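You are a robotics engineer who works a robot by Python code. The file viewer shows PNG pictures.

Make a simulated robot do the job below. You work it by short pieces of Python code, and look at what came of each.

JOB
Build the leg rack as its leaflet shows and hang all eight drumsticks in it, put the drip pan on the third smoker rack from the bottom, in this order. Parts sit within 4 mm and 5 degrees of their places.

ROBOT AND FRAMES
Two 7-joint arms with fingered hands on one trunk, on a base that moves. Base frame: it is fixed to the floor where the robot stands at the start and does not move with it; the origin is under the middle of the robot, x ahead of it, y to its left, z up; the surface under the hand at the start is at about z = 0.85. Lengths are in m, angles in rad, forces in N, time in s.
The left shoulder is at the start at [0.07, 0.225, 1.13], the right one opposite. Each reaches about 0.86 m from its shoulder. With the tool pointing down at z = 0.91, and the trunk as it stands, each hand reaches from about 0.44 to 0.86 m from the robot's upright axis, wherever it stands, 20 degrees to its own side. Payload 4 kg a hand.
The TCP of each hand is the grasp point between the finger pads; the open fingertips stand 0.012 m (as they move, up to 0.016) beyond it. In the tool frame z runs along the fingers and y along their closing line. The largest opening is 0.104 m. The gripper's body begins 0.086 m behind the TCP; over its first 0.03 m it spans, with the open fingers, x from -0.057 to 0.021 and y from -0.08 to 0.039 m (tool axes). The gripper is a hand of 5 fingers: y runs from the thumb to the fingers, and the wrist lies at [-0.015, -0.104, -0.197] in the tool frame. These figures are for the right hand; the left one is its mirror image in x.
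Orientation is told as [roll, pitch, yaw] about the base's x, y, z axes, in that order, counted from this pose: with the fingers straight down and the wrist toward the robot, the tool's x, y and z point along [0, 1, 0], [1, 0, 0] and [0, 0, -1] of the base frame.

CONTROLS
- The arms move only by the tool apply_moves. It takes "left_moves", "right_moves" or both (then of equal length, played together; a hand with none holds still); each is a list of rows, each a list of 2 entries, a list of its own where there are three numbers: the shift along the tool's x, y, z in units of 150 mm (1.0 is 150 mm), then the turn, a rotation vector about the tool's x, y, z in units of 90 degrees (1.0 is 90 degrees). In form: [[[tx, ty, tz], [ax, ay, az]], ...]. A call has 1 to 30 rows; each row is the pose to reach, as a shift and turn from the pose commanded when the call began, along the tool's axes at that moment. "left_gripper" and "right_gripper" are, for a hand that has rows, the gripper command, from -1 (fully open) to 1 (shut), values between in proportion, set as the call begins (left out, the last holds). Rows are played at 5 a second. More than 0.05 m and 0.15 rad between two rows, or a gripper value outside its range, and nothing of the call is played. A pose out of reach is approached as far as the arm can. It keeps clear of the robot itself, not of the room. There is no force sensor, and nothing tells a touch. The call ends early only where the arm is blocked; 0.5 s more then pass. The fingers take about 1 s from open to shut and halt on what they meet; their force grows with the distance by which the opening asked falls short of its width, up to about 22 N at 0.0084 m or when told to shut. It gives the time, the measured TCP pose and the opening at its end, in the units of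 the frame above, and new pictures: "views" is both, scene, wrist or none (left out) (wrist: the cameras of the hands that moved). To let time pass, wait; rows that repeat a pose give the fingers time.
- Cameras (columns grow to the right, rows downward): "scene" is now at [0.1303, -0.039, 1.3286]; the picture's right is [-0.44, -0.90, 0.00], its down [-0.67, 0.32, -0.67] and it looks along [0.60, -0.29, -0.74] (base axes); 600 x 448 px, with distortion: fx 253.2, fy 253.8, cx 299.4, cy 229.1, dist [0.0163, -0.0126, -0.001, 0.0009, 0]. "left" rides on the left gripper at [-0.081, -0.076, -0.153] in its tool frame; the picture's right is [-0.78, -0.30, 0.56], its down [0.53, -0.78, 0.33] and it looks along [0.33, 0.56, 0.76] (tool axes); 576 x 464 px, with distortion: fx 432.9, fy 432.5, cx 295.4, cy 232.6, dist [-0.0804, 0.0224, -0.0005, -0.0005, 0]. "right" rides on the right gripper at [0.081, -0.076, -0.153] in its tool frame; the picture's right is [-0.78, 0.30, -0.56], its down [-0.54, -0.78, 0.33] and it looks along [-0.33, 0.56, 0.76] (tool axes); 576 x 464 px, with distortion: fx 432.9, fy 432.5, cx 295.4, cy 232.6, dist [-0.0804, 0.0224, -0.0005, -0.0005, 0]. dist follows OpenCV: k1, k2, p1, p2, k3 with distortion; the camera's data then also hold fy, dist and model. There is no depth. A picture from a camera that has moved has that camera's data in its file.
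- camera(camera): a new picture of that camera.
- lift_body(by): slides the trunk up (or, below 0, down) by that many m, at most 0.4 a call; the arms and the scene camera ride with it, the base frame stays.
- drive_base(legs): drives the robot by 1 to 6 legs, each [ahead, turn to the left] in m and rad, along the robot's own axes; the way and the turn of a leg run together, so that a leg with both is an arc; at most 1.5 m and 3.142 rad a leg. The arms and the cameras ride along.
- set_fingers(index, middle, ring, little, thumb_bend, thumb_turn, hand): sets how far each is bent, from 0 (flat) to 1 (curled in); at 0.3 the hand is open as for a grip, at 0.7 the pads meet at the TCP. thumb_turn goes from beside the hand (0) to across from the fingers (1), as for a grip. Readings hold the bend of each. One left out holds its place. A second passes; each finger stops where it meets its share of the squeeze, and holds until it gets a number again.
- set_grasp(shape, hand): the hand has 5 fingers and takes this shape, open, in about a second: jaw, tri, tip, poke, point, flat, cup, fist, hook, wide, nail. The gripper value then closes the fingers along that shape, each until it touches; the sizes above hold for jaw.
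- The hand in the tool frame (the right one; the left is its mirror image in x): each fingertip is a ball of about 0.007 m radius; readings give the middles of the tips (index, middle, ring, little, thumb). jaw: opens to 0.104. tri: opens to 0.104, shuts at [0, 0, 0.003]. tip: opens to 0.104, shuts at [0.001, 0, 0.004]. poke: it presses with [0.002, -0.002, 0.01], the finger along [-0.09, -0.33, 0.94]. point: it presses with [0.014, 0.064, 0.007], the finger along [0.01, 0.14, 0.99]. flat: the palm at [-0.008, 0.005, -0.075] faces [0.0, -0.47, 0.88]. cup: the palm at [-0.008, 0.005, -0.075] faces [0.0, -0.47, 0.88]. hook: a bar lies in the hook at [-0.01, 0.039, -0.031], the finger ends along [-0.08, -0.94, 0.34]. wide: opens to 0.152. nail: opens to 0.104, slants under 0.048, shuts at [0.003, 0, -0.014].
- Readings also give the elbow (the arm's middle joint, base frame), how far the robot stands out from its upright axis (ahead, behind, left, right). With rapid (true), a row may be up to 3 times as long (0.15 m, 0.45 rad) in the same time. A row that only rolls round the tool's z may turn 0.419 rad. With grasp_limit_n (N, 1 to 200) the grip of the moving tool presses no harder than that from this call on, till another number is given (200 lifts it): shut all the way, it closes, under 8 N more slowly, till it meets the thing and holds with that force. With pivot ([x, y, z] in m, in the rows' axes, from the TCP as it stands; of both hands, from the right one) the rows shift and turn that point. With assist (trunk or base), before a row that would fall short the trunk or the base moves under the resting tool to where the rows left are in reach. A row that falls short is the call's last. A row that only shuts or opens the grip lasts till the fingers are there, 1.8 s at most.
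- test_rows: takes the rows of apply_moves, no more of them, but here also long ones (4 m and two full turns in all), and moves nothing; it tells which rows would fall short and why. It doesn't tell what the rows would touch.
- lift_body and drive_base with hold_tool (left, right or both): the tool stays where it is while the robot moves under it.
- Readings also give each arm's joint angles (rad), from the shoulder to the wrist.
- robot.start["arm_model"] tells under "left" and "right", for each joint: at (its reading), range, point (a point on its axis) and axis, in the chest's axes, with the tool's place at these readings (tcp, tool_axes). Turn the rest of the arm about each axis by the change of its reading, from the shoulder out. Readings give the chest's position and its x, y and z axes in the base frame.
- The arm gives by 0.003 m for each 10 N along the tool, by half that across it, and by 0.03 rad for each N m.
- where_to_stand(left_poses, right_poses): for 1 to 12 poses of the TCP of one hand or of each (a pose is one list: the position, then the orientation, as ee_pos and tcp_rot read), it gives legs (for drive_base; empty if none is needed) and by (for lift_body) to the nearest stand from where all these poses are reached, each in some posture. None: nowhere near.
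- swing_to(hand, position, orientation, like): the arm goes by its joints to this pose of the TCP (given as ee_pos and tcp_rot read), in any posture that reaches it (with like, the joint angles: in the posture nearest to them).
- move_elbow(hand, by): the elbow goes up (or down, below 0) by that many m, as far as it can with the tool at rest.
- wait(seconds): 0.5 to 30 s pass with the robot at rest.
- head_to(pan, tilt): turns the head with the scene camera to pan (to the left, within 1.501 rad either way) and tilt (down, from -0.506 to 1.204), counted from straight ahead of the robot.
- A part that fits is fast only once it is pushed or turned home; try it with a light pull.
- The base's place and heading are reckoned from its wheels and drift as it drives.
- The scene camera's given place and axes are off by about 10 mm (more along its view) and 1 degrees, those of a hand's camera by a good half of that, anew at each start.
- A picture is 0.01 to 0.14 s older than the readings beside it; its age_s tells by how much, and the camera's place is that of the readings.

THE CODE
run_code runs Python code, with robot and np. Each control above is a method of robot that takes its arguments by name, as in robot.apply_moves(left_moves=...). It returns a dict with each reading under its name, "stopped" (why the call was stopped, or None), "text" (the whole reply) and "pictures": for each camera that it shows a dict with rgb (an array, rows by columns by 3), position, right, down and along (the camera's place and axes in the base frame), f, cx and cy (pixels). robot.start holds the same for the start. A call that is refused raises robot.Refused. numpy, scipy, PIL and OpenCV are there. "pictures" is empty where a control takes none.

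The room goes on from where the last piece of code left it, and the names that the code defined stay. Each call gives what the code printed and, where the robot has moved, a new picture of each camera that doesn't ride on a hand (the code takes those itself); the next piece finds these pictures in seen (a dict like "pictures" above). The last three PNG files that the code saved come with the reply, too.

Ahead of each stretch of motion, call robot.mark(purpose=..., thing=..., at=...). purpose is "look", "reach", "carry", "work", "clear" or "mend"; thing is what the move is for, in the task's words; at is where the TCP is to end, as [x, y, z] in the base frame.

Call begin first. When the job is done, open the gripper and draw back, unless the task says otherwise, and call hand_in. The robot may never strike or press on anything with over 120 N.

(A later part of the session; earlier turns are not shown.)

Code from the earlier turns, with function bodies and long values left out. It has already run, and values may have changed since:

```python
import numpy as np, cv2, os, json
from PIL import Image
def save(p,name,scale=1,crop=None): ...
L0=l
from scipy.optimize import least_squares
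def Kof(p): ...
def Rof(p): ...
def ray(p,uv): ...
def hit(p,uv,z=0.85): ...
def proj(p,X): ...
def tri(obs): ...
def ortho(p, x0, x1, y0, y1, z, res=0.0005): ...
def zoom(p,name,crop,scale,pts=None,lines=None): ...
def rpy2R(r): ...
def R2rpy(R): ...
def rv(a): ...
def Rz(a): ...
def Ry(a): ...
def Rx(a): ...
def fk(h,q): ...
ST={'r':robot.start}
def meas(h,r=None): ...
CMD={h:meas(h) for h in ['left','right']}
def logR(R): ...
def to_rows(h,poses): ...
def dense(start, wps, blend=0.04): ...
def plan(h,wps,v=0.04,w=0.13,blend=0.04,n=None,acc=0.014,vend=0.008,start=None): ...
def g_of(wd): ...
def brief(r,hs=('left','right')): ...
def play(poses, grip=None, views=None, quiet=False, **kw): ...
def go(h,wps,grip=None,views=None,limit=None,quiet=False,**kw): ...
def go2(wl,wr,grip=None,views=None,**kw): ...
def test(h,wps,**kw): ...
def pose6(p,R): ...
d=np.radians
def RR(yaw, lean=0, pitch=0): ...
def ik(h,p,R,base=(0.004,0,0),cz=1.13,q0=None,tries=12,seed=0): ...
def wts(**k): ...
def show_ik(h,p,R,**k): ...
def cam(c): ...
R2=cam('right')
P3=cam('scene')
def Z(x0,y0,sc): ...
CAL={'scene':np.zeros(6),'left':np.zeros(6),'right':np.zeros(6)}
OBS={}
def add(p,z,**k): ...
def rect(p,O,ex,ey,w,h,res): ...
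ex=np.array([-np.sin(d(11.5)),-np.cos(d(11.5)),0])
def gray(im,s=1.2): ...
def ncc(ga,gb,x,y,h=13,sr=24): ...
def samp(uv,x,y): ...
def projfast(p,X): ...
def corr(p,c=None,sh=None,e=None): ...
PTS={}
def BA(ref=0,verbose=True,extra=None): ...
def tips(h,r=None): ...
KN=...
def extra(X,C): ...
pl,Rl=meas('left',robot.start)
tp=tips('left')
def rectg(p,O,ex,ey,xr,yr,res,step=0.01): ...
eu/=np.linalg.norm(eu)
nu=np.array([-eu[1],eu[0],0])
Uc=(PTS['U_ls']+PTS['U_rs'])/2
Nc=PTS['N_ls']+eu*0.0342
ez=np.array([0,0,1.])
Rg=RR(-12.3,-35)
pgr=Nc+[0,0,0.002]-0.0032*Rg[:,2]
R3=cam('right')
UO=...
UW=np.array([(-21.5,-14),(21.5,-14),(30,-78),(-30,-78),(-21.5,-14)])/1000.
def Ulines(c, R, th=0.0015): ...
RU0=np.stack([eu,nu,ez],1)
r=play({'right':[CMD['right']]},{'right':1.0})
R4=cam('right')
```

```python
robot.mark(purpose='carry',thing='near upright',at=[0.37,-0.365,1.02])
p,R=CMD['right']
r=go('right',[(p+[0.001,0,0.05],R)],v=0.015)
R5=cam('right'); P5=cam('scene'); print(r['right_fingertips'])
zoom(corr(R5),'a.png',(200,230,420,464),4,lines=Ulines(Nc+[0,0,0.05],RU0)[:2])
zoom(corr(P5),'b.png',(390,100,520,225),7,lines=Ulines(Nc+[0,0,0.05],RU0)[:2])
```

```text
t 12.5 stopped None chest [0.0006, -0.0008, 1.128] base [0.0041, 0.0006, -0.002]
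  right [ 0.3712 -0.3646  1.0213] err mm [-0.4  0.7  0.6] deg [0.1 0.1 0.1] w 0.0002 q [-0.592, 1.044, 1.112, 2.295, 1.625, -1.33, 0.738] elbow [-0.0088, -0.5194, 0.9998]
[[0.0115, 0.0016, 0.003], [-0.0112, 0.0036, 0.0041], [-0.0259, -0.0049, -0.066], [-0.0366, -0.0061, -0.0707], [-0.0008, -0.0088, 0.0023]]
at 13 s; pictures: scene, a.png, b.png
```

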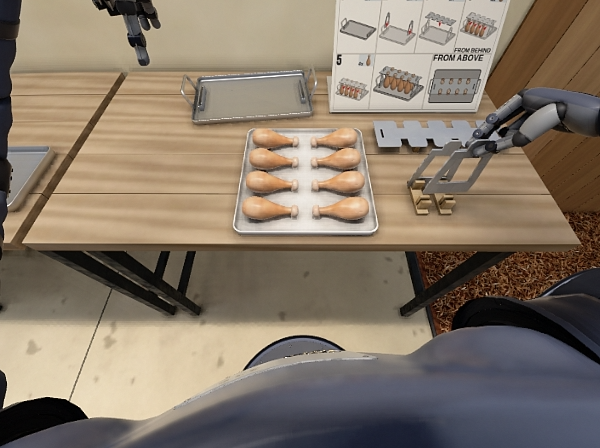

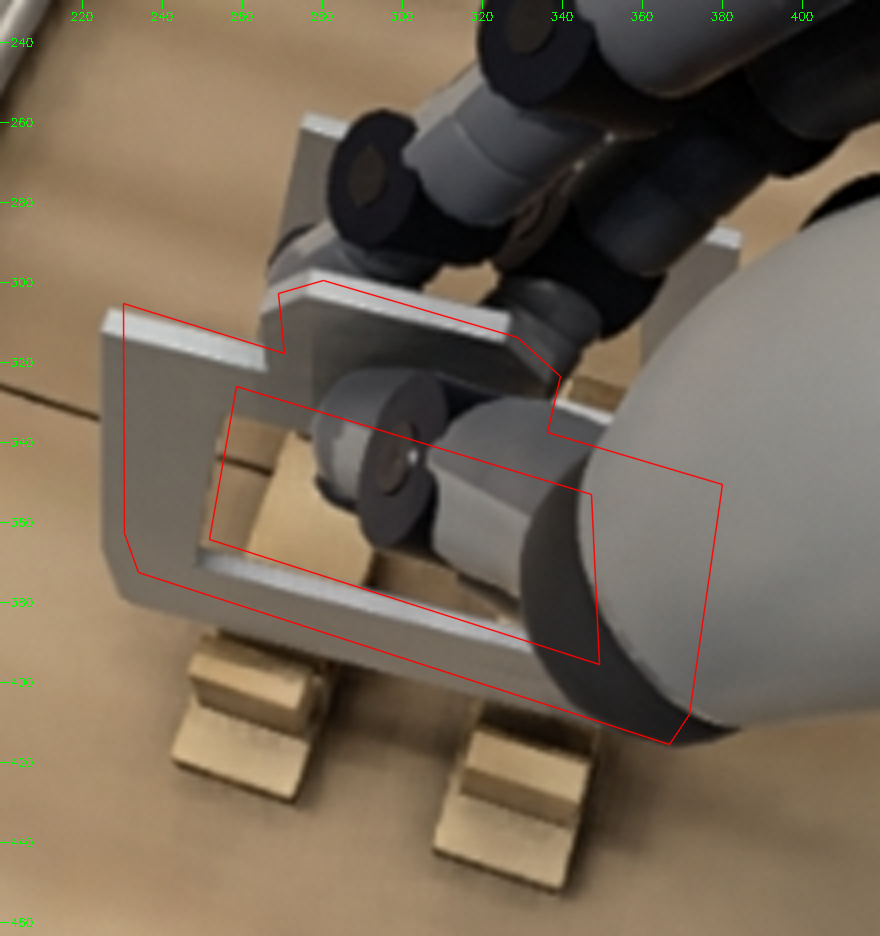

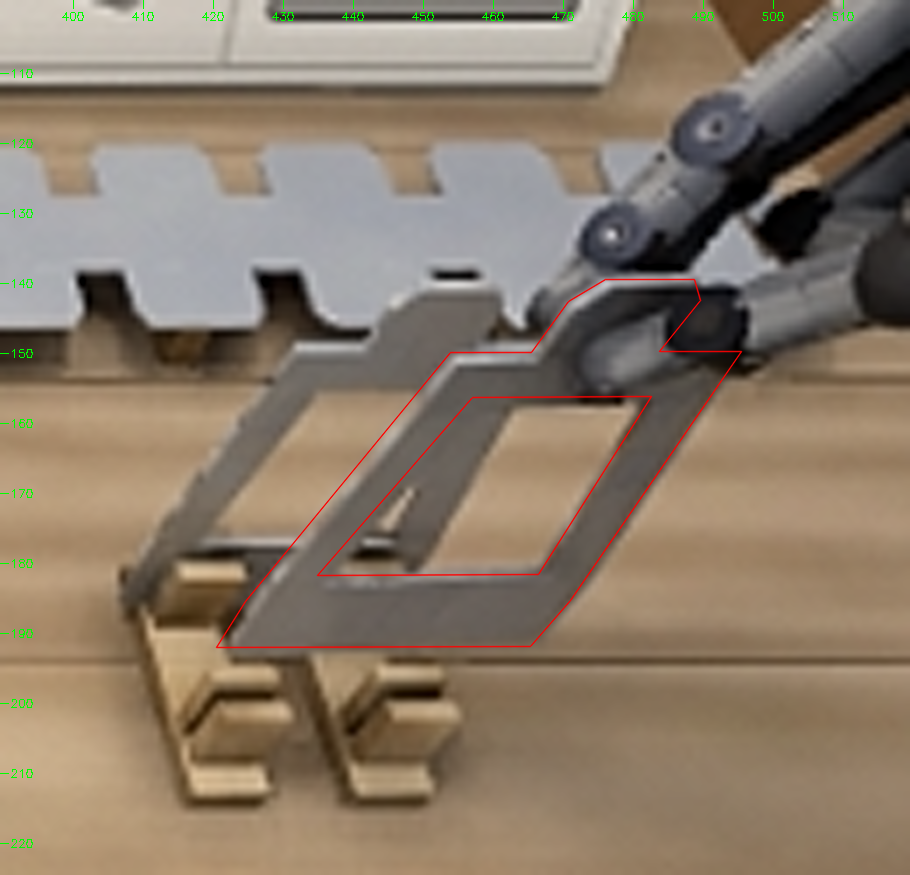

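```python
Rl=RR(-12.3,40)
wr=[([0.37,-0.50,1.05],RR(-20,-35)),([0.52,-0.55,1.06],RR(-50,-35))]
wl=[([0.47,-0.2,1.09],RR(-8,35)),(Uc+[0,0.012,0.06],Rl)]
test('right',wr); test('left',wl+[(Uc+[0,0,0.004],Rl)])
test('right',wr+[([0.62,-0.3,1.07],RR(-80,-35)),([0.68,-0.175,1.03],RR(-95,-35)),([0.68,-0.175,0.965],RR(-95,-35))])
```

```text
right 10 rows: every row is in reach
right fingertips at the last pose, as now bent (base frame): [[0.53, -0.545, 1.064], [0.517, -0.557, 1.05], [0.472, -0.585, 1.099], [0.462, -0.591, 1.097], [0.515, -0.543, 1.058]]
left 18 rows: every row is in reach
left fingertips at the last pose, as now bent (base frame): [[0.48, -0.396, 0.974], [0.484, -0.384, 0.962], [0.43, -0.321, 0.997], [0.431, -0.308, 0.995], [0.366, -0.364, 0.969]]
right 22 rows: right hand would fall short: row 17, 18, 19, 20, 21, 22 (row 17: joint 1, 2 at its end (1 is at the shoulder); short by 0.01 m and 0.017 rad; another posture of the arm reaches the last pose; with assist the robot looks for a place from which the rows are in reach)
right fingertips at the last pose, as now bent (base frame): [[0.691, -0.178, 0.969], [0.673, -0.177, 0.955], [0.621, -0.166, 1.004], [0.61, -0.163, 1.002], [0.681, -0.166, 0.963]]
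at 13 s; pictures: scene
```

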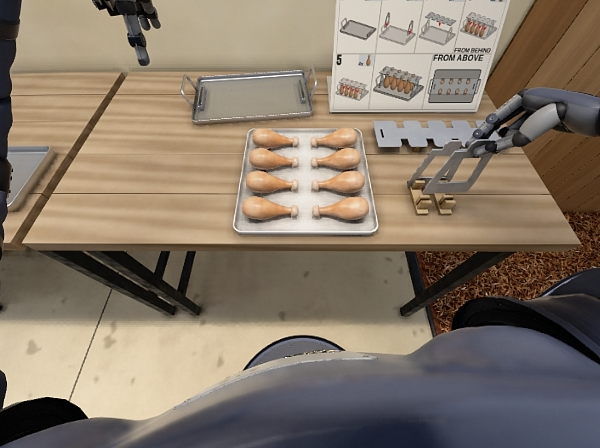

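```python
tail=[([0.62,-0.3,1.06],RR(-80,-35)),([0.68,-0.175,1.03],RR(-95,-35)),([0.68,-0.175,0.965],RR(-95,-35))]
for w in [[([0.40,-0.47,1.04],RR(-25,-35)),([0.56,-0.52,1.02],RR(-60,-35))],
          [([0.38,-0.47,1.03],RR(-12,-35)),([0.58,-0.52,1.02],RR(-12,-35))],
          [([0.40,-0.40,1.12],RR(-25,-35)),([0.60,-0.48,1.08],RR(-70,-35))],
          [([0.38,-0.47,1.03],RR(-40,-35)),([0.56,-0.52,1.02],RR(-95,-35))]]:
    ps=plan('right',w+tail)
    print(len(ps),robot.test_rows(right_moves=to_rows('right',ps[:30]))['text'].split('\n')[0])
```

```text
21 every row is in reach
24 every row is in reach
21 right hand would fall short: row 16, 17, 18, 19, 20, 21 (row 16: joint 1, 2 at its end (1 is at the shoulder); short by 0.01 m and 0.017 rad; another posture of the arm reaches the last pose; with assist the robot looks for a place from which the rows are in reach)
25 every row is in reach
at 13 s; pictures: scene
```

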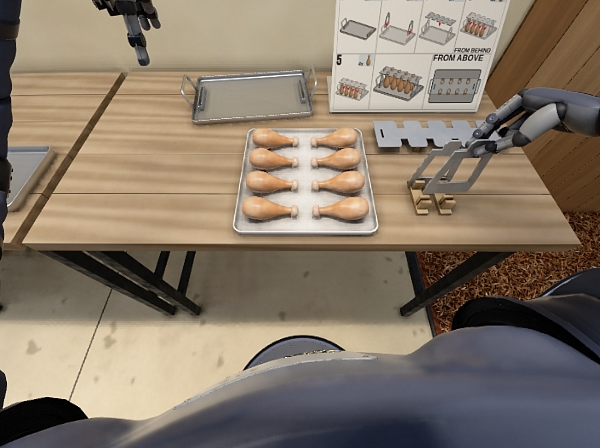

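```python
wr=[([0.37,-0.495,1.03],RR(-22,-35)),([0.56,-0.535,1.02],RR(-60,-35))]
ps=plan('right',wr+tail); print(robot.test_rows(right_moves=to_rows('right',ps[:30]))['text'].split('\n')[0])
pl_=plan('left',wl); pr_=plan('right',wr,v=0.03); pr_=pr_+[pr_[-1]]*(len(pl_)-len(pr_)); print(len(pl_),len(pr_))
robot.mark(purpose='reach',thing='far upright',at=[0.425,-0.375,0.97])
r=play({'left':pl_,'right':pr_},{'left':g_of(0.036)})
L1=cam('left'); zoom(corr(L1),'a.png',(150,200,450,464),4,lines=Ulines(Uc,RU0)[:2],pts=tips('left')); save(L1,'l.png',2)
```

```text
every row is in reach
16 16
t 16.3 stopped None chest [0.0002, -0.0008, 1.1287] base [0.0041, 0.0006, -0.002]
  left [ 0.4251 -0.3645  1.0242] err mm [-0.3 -1.1 -1.9] deg [ 0.2 -0.1  0.2] w 0.0375 q [1.686, -0.319, -1.552, 1.386, 0.942, -0.983, 1.969] elbow [0.371, 0.1044, 1.1624]
  right [ 0.5602 -0.5356  1.0209] err mm [ 0.2 -0.6  0.9] deg [ 0.2 -0.   0.1] w 0.0002 q [-0.641, 1.593, 0.761, 1.77, 1.073, -0.998, 1.606] elbow [0.0935, -0.555, 1.1384]
at 16 s; pictures: scene, a.png, l.png
```

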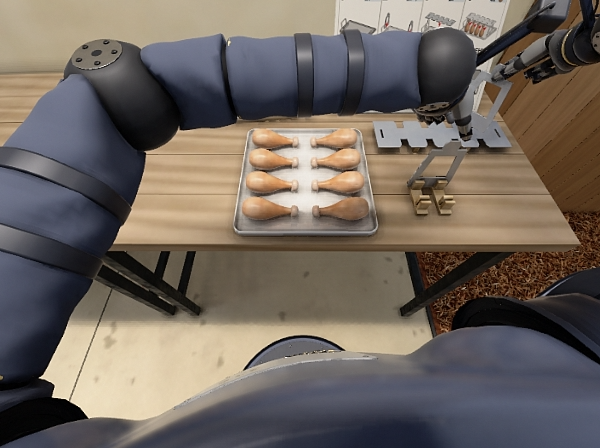

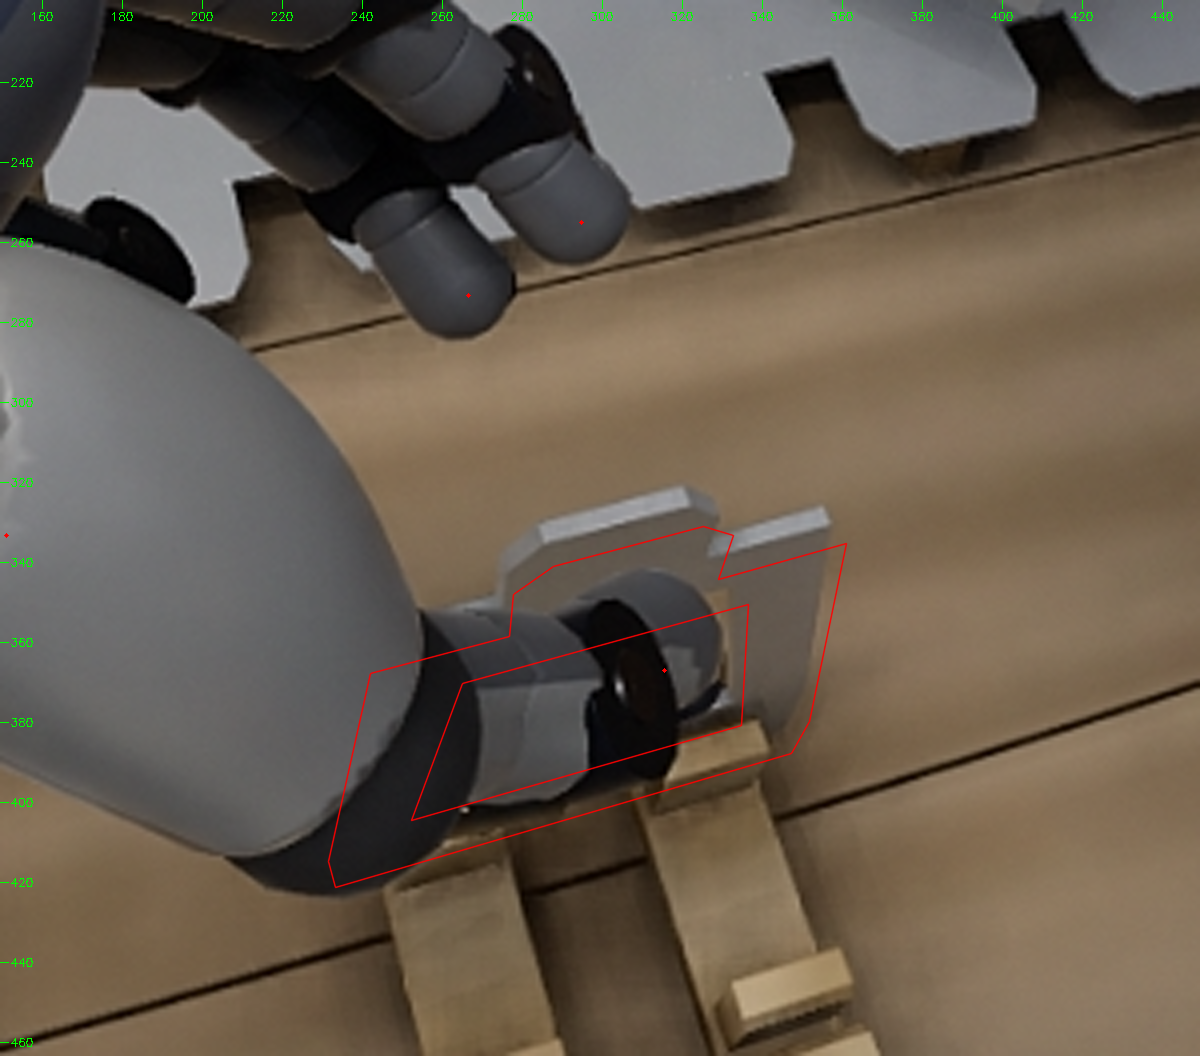

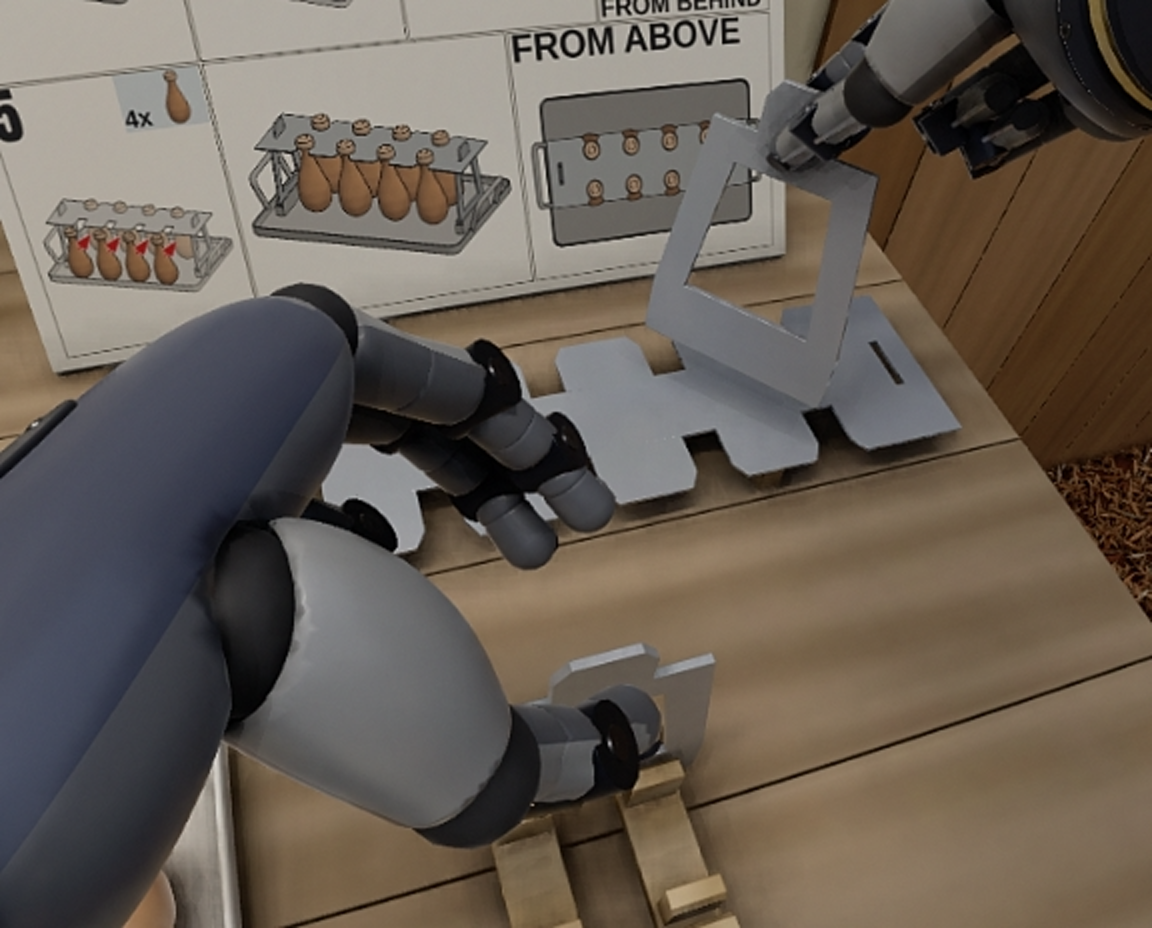

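```python
add(L1,Z(150,200,4),U_tl=(541.5,533),U_tr=(686,496.5),U_rs=(826.5,514.5),t2l=None or (0,0)); OBS['t2l'].pop()
add(R3,Z(200,170,4),U_ls=(286,149),U_tl=(470,85),N_ls=(120,508),N_tl=(323,477),N_tr=(512,533))
tp=tips('left')
for i,uv in [(0,(577,210)),(1,(460,283))]: KN.append((L1,tp[i],Z(150,200,4)(*uv),2.2))
def add_leaf(p):
    im,uv=rect(corr(p),A2-0.01*ex2,ex2,ey2,0.44,0.32,0.001); g=gray(im,1.8 if p['name']!='scene' else 0.8); n=0
    for k in list(OBS):
        if k.startswith('lf'):
            # template from the reference picture, centred on the point
            X=PTS[k]-(A2-0.01*ex2); x=X@ex2/0.001; y=(0.32-X@ey2)/0.001
            xr,yr=int(round(x)),int(round(y))
            m=ncc(GREF,g,xr,yr,sr=12)
            if m: OBS[k].append((p,samp(uv,m[0]+x-xr,m[1]+y-yr))); n+=1
    return n
LF=np.array([PTS[k] for k in OBS if k.startswith('lf')]); c_=LF.mean(0); nL=np.linalg.svd(LF-c_)[2][2]
ex2=np.cross(nL,ez); ex2/=np.linalg.norm(ex2); ex2*=np.sign(ex2@ex); ey2=np.cross(nL,ex2); ey2*=np.sign(ey2[2])
dd=ray(corr(R2),Z(200,90,5)(82,90)); o=corr(R2)['position']; A2=o+dd*((c_-o)@nL)/(dd@nL); print(A2,ex2,ey2)
GREF=gray(rect(corr(P3),A2-0.01*ex2,ex2,ey2,0.44,0.32,0.001)[0],0.8)
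print(add_leaf(L1),add_leaf(R3))
out=BA(extra=extra)
for k in ['U_ls','U_rs','U_tl','U_tr','Sl_n','Sr_n','fl','nl']: print(k,*out[k])
print(np.round(extra(PTS,CAL),1))
```

```text
[ 0.7418 -0.2345  0.8544] [-0.2063 -0.9785  0.    ] [ 0.484  -0.1021  0.8691]
9 5
scene [-0.3 10.4 -9.7] [1.05 0.11 0.68] sd [2.  1.4 0.9] [0.15 0.16 0.1 ]
left [ 2.5  0.  -4.7] [-0.36 -0.36  0.06] sd [0.8 0.9 1.6] [0.2  0.17 0.15]
right [-3.9 -1.3  1.6] [ 0.14 -0.1  -0.3 ] sd [0.9 0.6 1.1] [0.11 0.18 0.14]
shift {}
right 22 rms 0.15 []
right 27 rms 0.21 []
scene 14 rms 0.25 []
scene 18 rms 0.14 []
right 10 rms 0.18 []
left 12 rms 0.15 []
left 1 rms 0.13 []
scene 11 rms 0.04 []
U_ls [ 0.4329 -0.3419  0.9668] [0.0008 0.0005 0.001 ]
U_rs [ 0.4184 -0.4085  0.9669] [0.0008 0.0006 0.001 ]
U_tl [ 0.4279 -0.3654  0.9877] [0.0008 0.0006 0.001 ]
U_tr [ 0.4235 -0.385   0.9878] [0.0008 0.0006 0.0011]
Sl_n [0.8277 0.1251 0.8715] [0.0025 0.0014 0.0023]
Sr_n [ 0.7998 -0.1692  0.8714] [0.0031 0.0013 0.0022]
fl [ 0.6571 -0.3282  0.8734] [0.0016 0.0009 0.0015]
nl [ 0.5592 -0.3068  0.8732] [0.0013 0.0007 0.0015]
[ 0.2  0.2 -0.2 -0.4  0.1  1.1  0.3  0.7  0.1  0.  -0.  -0.6  0.  -0.1  0.2 -0.3  0.1  0.4 -0.2 -0.7 -1.  -0.2 -0.4  0.6  0.6  0.3 -0.2  0.2  0.1
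 -0.2 -0.3 -0.  -0.  -0.6  0.1 -0.1 -0.2  0.2]
at 16 s; pictures: none, as the robot has not moved
```

```python
Uc=(PTS['U_ls']+PTS['U_rs'])/2
pgl=Uc+[0,0,0.003]-0.0032*Rl[:,2]+0.0015*Rl[:,1]
r=go('left',[(pgl+[0,0.003,0.025],Rl),(pgl,Rl)],v=0.016,blend=0.03)
r=play({'left':[CMD['left']]},{'left':1.0}); print(r['left_fingertips'])
L2=cam('left')
if r['left_bend'][4]<0.72:
    robot.mark(purpose='carry',thing='far upright',at=[0.425,-0.375,1.02])
    r=go('left',[(pgl+[0,0,0.05],Rl)],v=0.015)
L3=cam('left'); P6=cam('scene'); print(r['left_fingertips'])
zoom(corr(L2),'a.png',(200,220,420,464),4,lines=Ulines(Uc,RU0)[:2])
zoom(corr(L3),'b.png',(200,220,420,464),4,lines=Ulines(Uc+[0,0,0.05],RU0)[:2])
```

```text
t 17.7 stopped None chest [0.0002, -0.0008, 1.1287] base [0.0041, 0.0006, -0.002]
  left [ 0.4279 -0.3755  0.9737] err mm [ 0.4 -2.   1.4] deg [0.1 0.1 0. ] w 0.0375 q [1.583, -0.353, -1.623, 1.339, 0.838, -0.93, 1.998] elbow [0.3729, 0.0936, 1.1292]
t 20.2 stopped None chest [0.0002, -0.001, 1.1287] base [0.0041, 0.0006, -0.002]
  left [ 0.4282 -0.3758  0.9741] err mm [ 0.7 -2.3  1.8] deg [ 0.1  0.1 -0.1] w 0.0004 q [1.583, -0.353, -1.623, 1.339, 0.836, -0.93, 1.998] elbow [0.3729, 0.0936, 1.1292]
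[[-0.0072, 0.0047, 0.0042], [0.0137, 0.0048, 0.0031], [0.0245, -0.0072, -0.0609], [0.0361, -0.0079, -0.0664], [0.0007, -0.0073, 0.002]]
t 21.5 stopped None chest [0.0003, -0.0011, 1.1287] base [0.0041, 0.0006, -0.002]
  left [ 0.4271 -0.3747  1.0234] err mm [-0.4 -1.2  1.1] deg [0.2 0.1 0.1] w 0.0001 q [1.653, -0.353, -1.527, 1.335, 0.927, -0.993, 1.929] elbow [0.3759, 0.0933, 1.1541]
[[-0.0089, 0.004, 0.0038], [0.0132, 0.0037, 0.0028], [0.0244, -0.0053, -0.0655], [0.0371, -0.0049, -0.0697], [0.0007, -0.0073, 0.002]]
at 22 s; pictures: scene, a.png, b.png
```

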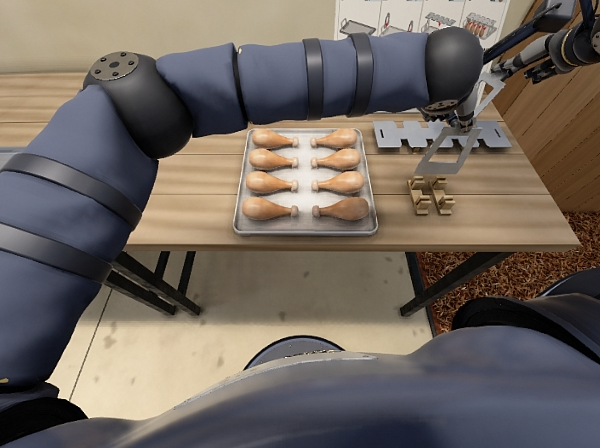

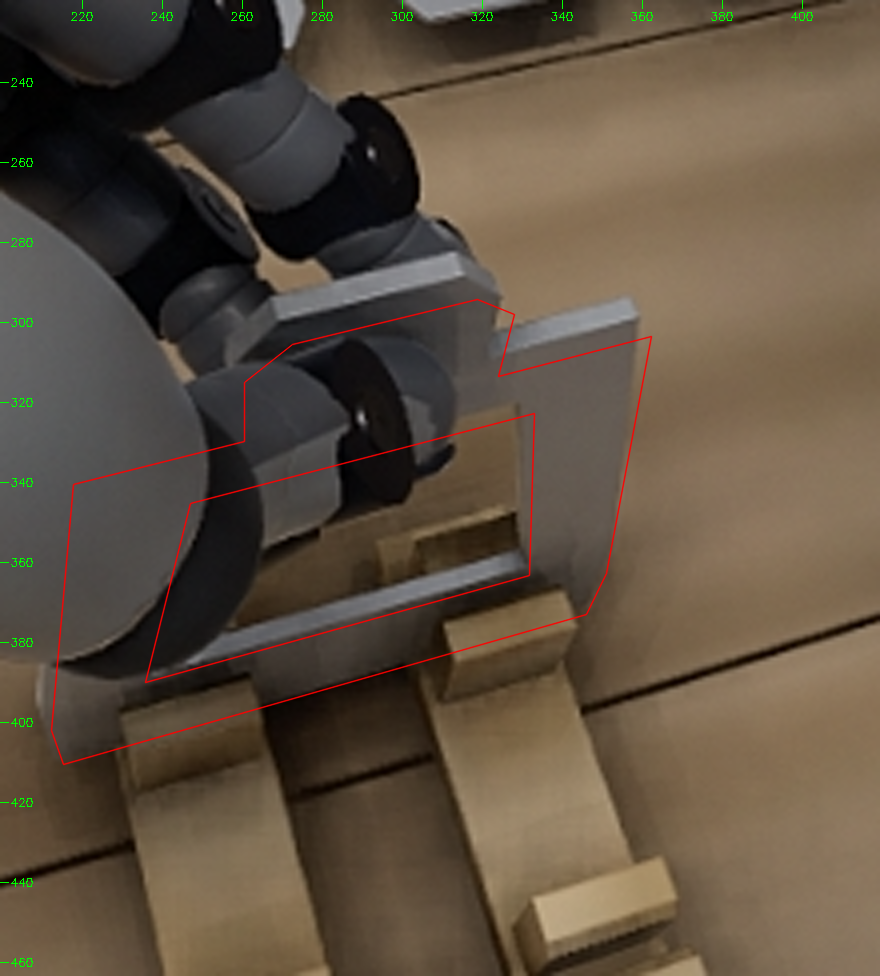

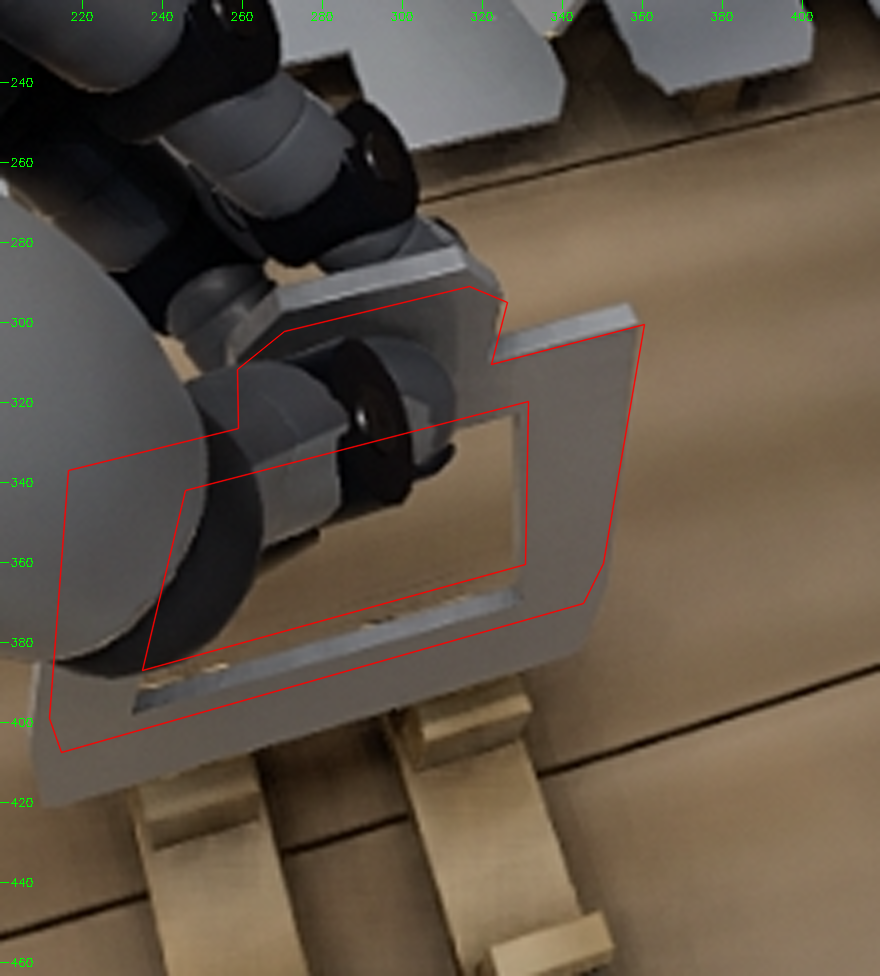

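```python
Q=corr(P3)
e1,e2=hit(Q,(25,244.5),0.851),hit(Q,(578,245.5),0.851); print('edge',e1,e2)
nT=np.array([-(e2-e1)[1],(e2-e1)[0],0]); nT/=np.linalg.norm(nT); print(nT,nT@e1)
for uv in [(150,416),(180,402),(215,383),(245,370),(280,358),(310,352),(345,351),(378,355),(405,354)]:
    X=hit(Q,uv,0.82); print(uv,X,'room',np.round((nT@e1-nT@X)/nT[0],3))
print('base rim',hit(Q,(305,336),0.2),hit(Q,(305,336),0.1),'legs',hit(Q,(197,314),0),hit(Q,(403,315),0))
b1,b2=hit(Q,(150,71.5),0.851),hit(Q,(322,71),0.851); print('back edge',b1,b2,nT@b1,nT@b2)
wl=[([0.50,-0.2,1.06],RR(15,40)),([0.62,0.15,1.05],RR(70,40)),([0.69,0.125,1.02],RR(84.6,40))]
test('left',wl+[([0.69,0.12,0.965],RR(84.6,40))])
test('right',[([0.62,-0.3,1.05],RR(-80,-35)),([0.66,-0.175,1.03],RR(-95,-35)),([0.66,-0.175,0.965],RR(-95,-35))])
```

```text
edge [0.4653 0.4954 0.851 ] [ 0.2218 -0.6141  0.851 ]
[ 0.9767 -0.2144  0.    ] 0.34829765231808973
(150, 416) [0.1133 0.2315 0.82  ] room 0.294
(180, 402) [0.1224 0.1853 0.82  ] room 0.275
(215, 383) [0.1372 0.1286 0.82  ] room 0.248
(245, 370) [0.1455 0.0777 0.82  ] room 0.228
(280, 358) [0.1509 0.0161 0.82  ] room 0.209
(310, 352) [ 0.1491 -0.0373  0.82  ] room 0.199
(345, 351) [ 0.1377 -0.098   0.82  ] room 0.197
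(378, 355) [ 0.1196 -0.1524  0.82  ] room 0.204
(405, 354) [ 0.1113 -0.1991  0.82  ] room 0.202
base rim [ 0.2603 -0.0627  0.2   ] [ 0.2739 -0.0673  0.1   ] legs [0.5029 0.4377 0.    ] [ 0.28   -0.5732  0.    ]
back edge [1.0941 0.2957 0.851 ] [ 0.9701 -0.2726  0.851 ] 1.0052069755163742 1.0059565001773947
left 20 rows: every row is in reach
left fingertips at the last pose, as now bent (base frame): [[0.699, 0.124, 0.968], [0.681, 0.125, 0.955], [0.628, 0.12, 0.999], [0.615, 0.121, 0.995], [0.69, 0.113, 0.964]]
right 14 rows: right hand would fall short: row 9, 10, 11, 12, 13, 14 (row 9: joint 1, 2 at its end (1 is at the shoulder); short by 0.006 m and 0.017 rad; another posture of the arm reaches the last pose; with assist the robot looks for a place from which the rows are in reach)
right fingertips at the last pose, as now bent (base frame): [[0.666, -0.181, 0.964], [0.651, -0.167, 0.961], [0.601, -0.166, 1.004], [0.59, -0.163, 1.002], [0.672, -0.175, 0.973]]
at 22 s; pictures: scene
```

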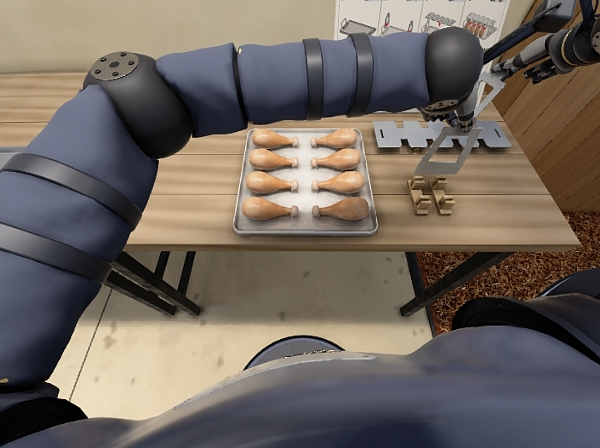

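```python
print(ST['r']['right_fingertips'],ST['r']['right_bend'],ST['r']['right_gripper_width'])
R6=cam('right'); save(R6,'r.png',2); save(L3,'l.png',2); zoom(P6,'a.png',(420,0,600,180),5)
```

```text
[[0.0047, 0.0059, 0.0049], [-0.0097, -0.0068, -0.0017], [-0.0259, -0.0049, -0.066], [-0.0366, -0.0061, -0.0707], [0.0145, -0.0013, -0.0003]] [0.69, 0.75, 1.0, 1.0, 0.72, 0.96] 0.0002
at 22 s; pictures: r.png, l.png, a.png
```

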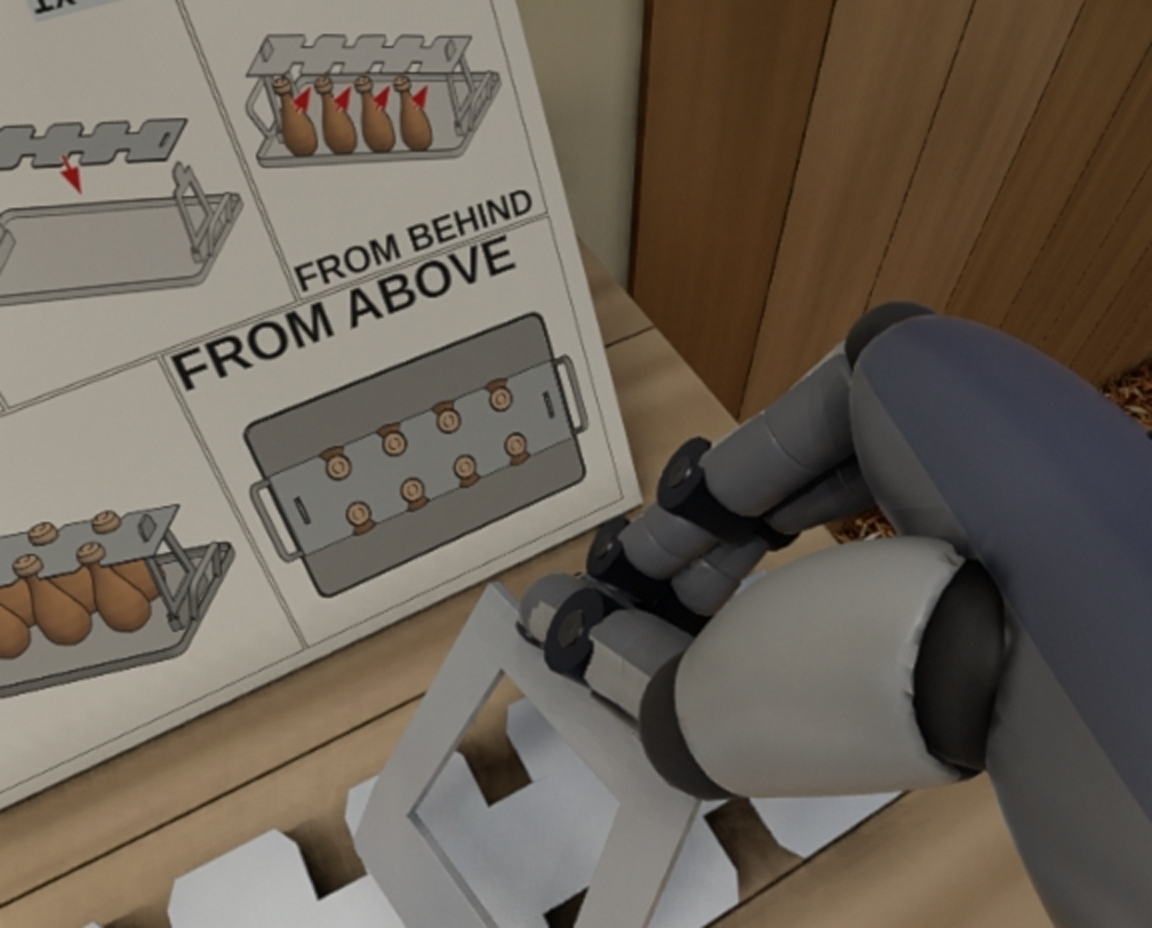

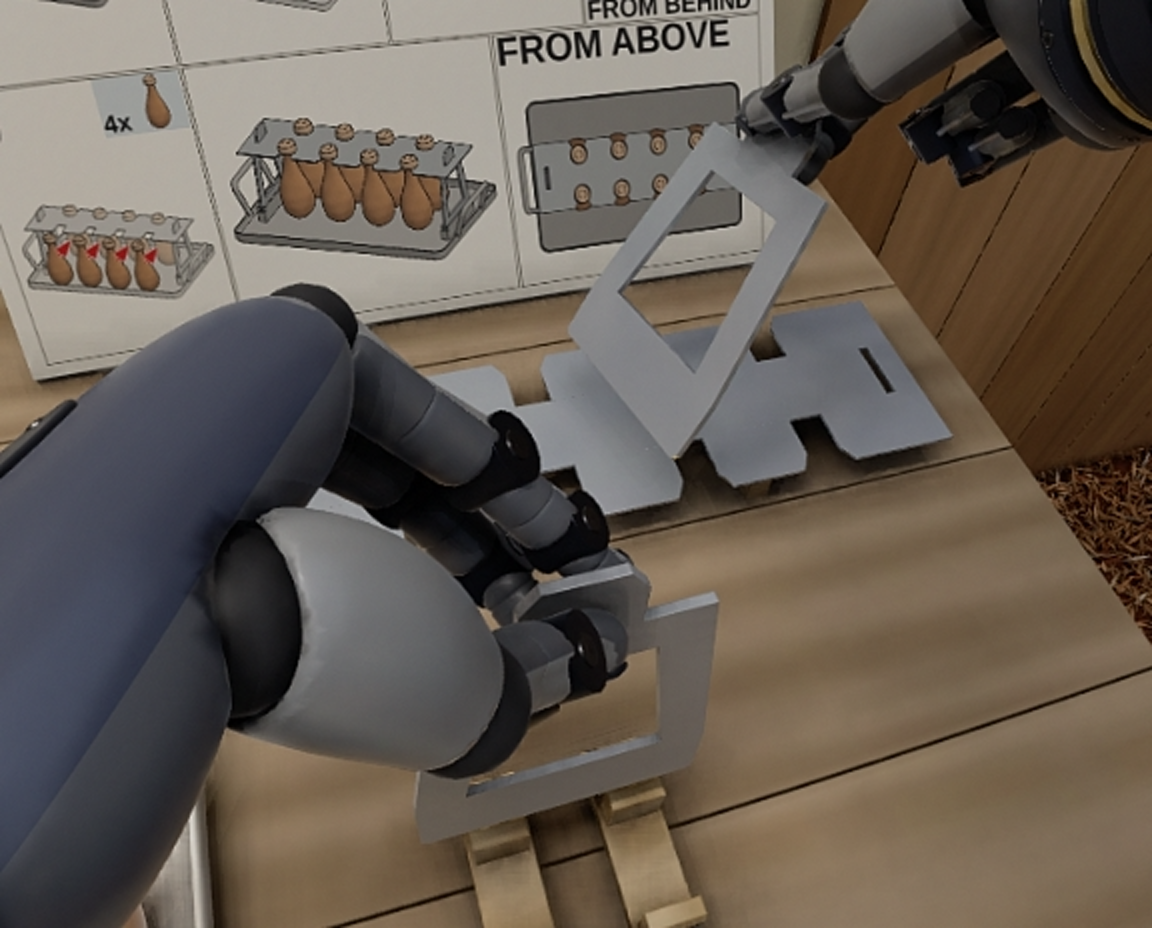

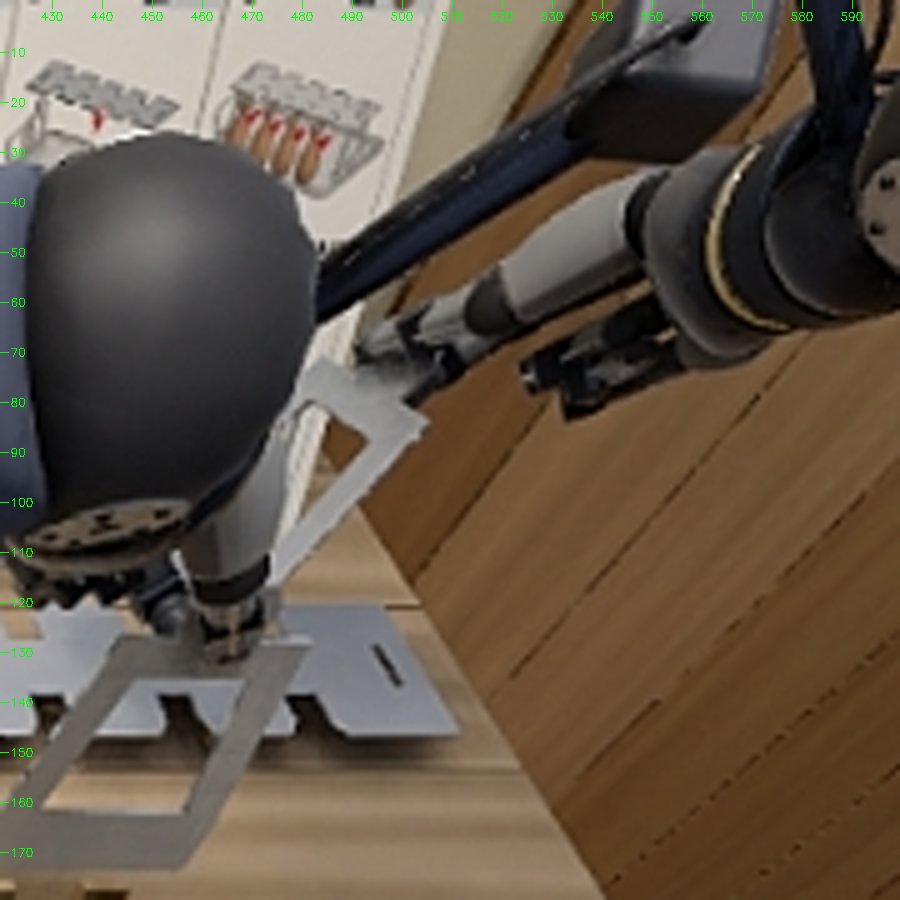

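```python
zoom(R6,'a.png',(160,250,400,464),5)
zoom(L3,'b.png',(270,20,450,240),5)
print(R6['age_s'],L3['age_s'],P6['age_s'])
```

```text
0.042 0.052 0.047
at 22 s; pictures: a.png, b.png
```

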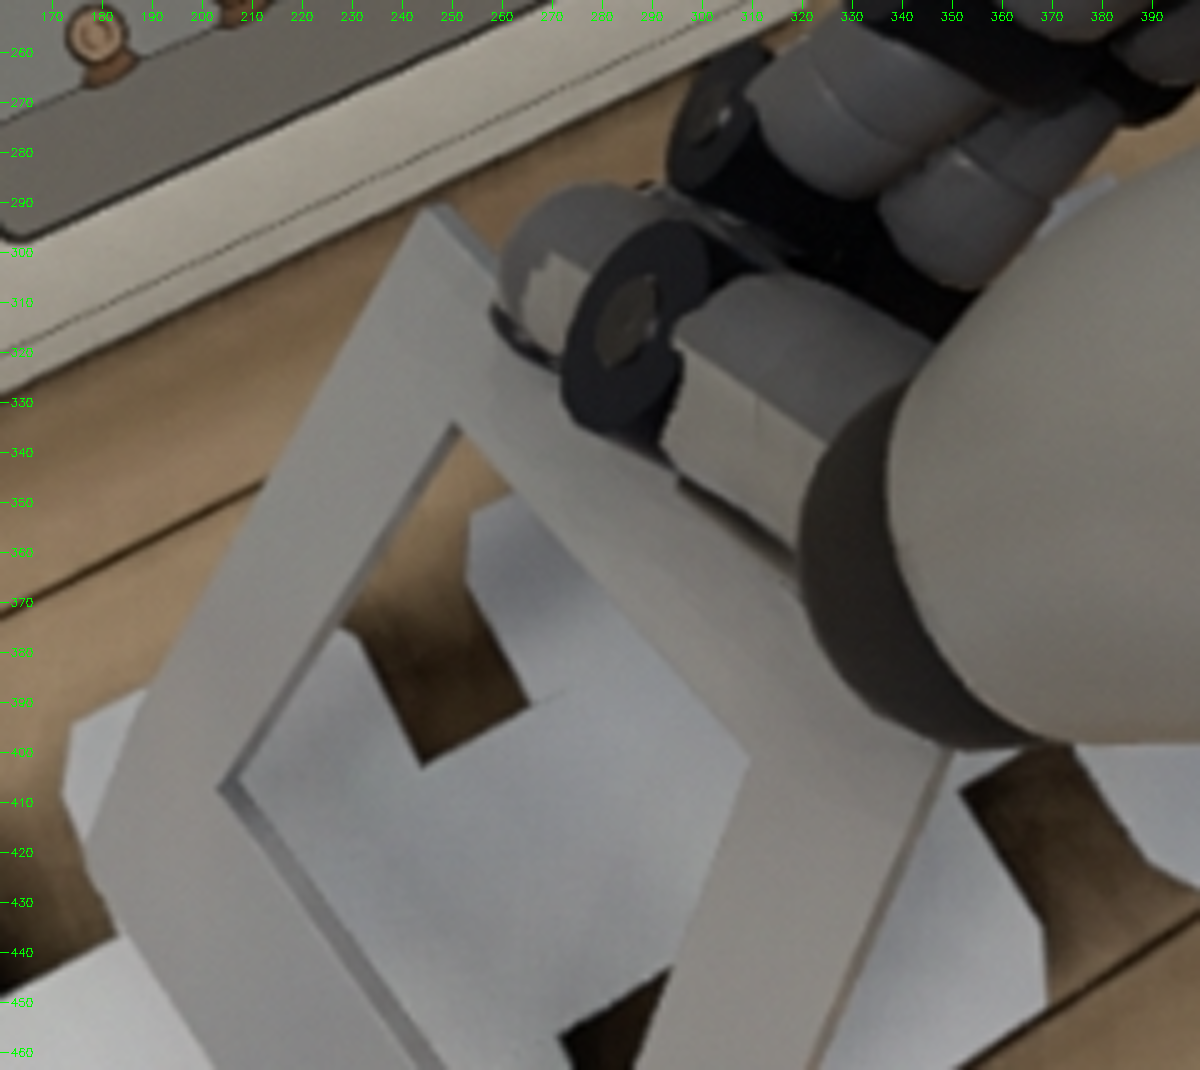

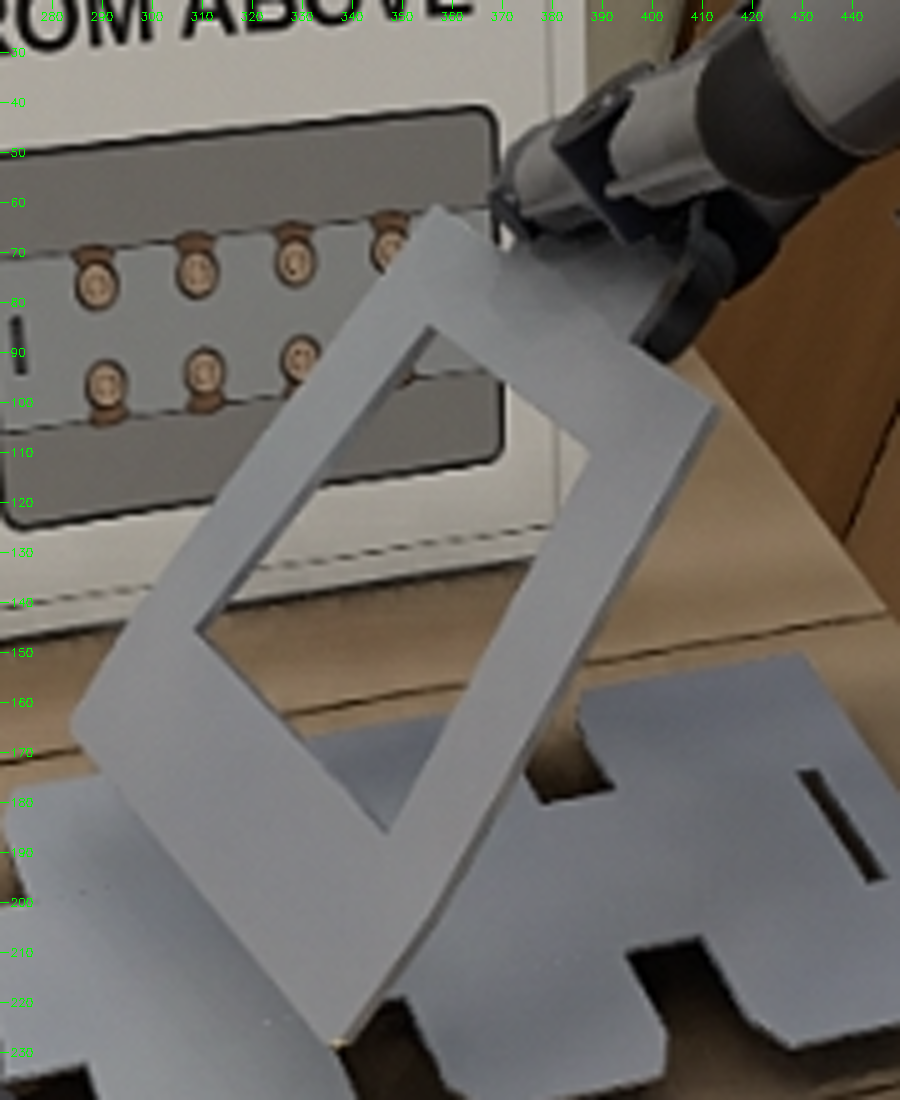

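```python
UP={'ls':(-34.2,0),'rs':(34.2,0),'wtl':(-21.5,-14),'wtr':(21.5,-14),'wbl':(-30,-78),'wbr':(30,-78),'bl':(-45,-109),'br':(45,-109),'tl':(-10,21),'tr':(10,21),'nl':(-15,0),'nr':(15,0)}
def fitU(obs,c0,R0_,prior=None):
    # obs: (picture,name,side,uv)
    def res(x):
        R=rv(x[3:])@R0_; o=[]
        for p,n,sd,uv in obs:
            X=x[:3]+R@np.array([UP[n][0]/1000,sd*0.0015,UP[n][1]/1000]); o+=list(projfast(p,X)-uv)
        if prior: o+=prior(x[:3],R)
        return np.array(o)
    s_=least_squares(res,np.r_[c0,0,0,0],x_scale=0.01); print('res',np.round(s_.fun,1))
    return s_.x[:3],rv(s_.x[3:])@R0_
za=Z(160,250,5);zb=Z(270,20,5); a=corr(R6);b=corr(L3)
obs=[(a,'ls',-1,za(425,209)),(a,'wtl',-1,za(454,421)),(a,'wtr',-1,za(751,759)),(a,'wbl',-1,za(217,790)),
     (b,'ls',-1,zb(436,204)),(b,'rs',-1,zb(714,407)),(b,'wtl',-1,zb(429,324)),(b,'wtr',-1,zb(592,452)),(b,'wbl',-1,zb(194,629)),(b,'wbr',-1,zb(387,834)),(b,'bl',-1,zb(70,732)),(b,'br',-1,zb(334,1047))]
c,R=fitU(obs,np.array([0.56,-0.535,1.01]),Rz(d(-48))@RU0)
print(c,R); print('corners',c+R@[-.045,0,-.109],c+R@[.045,0,-.109])
print('tips in upright frame mm',np.round((tips('right')-c)@R*1000,1))
zoom(a,'a.png',(160,250,400,464),5,lines=Ulines(c,R)[:2],pts=tips('right'))
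zoom(b,'b.png',(270,20,450,240),5,lines=Ulines(c,R)[:2],pts=tips('right'))
```

```text
res [-0.9 -0.3 -0.2 -2.1  1.9  0.4  1.1 -0.2 -0.4 -0.9 -1.  -0.5  0.1 -1.7  0.5 -0.6 -0.   0.8 -0.8  2.  -0.7  0.4 -1.8  3.3]
[ 0.5567 -0.5248  1.0179] [[-0.9908 -0.1052  0.0855]
 [ 0.041  -0.8337 -0.5507]
 [ 0.1292 -0.5422  0.8303]]
corners [ 0.592  -0.4666  0.9216] [ 0.5028 -0.4629  0.9333]
tips in upright frame mm [[-12.4   8.8   9.2]
 [  7.    9.8   3.4]
 [ 53.6  13.3  50.5]
 [ 63.5  19.5  50.3]
 [-11.5  -3.9  12.7]]
at 22 s; pictures: a.png, b.png
```

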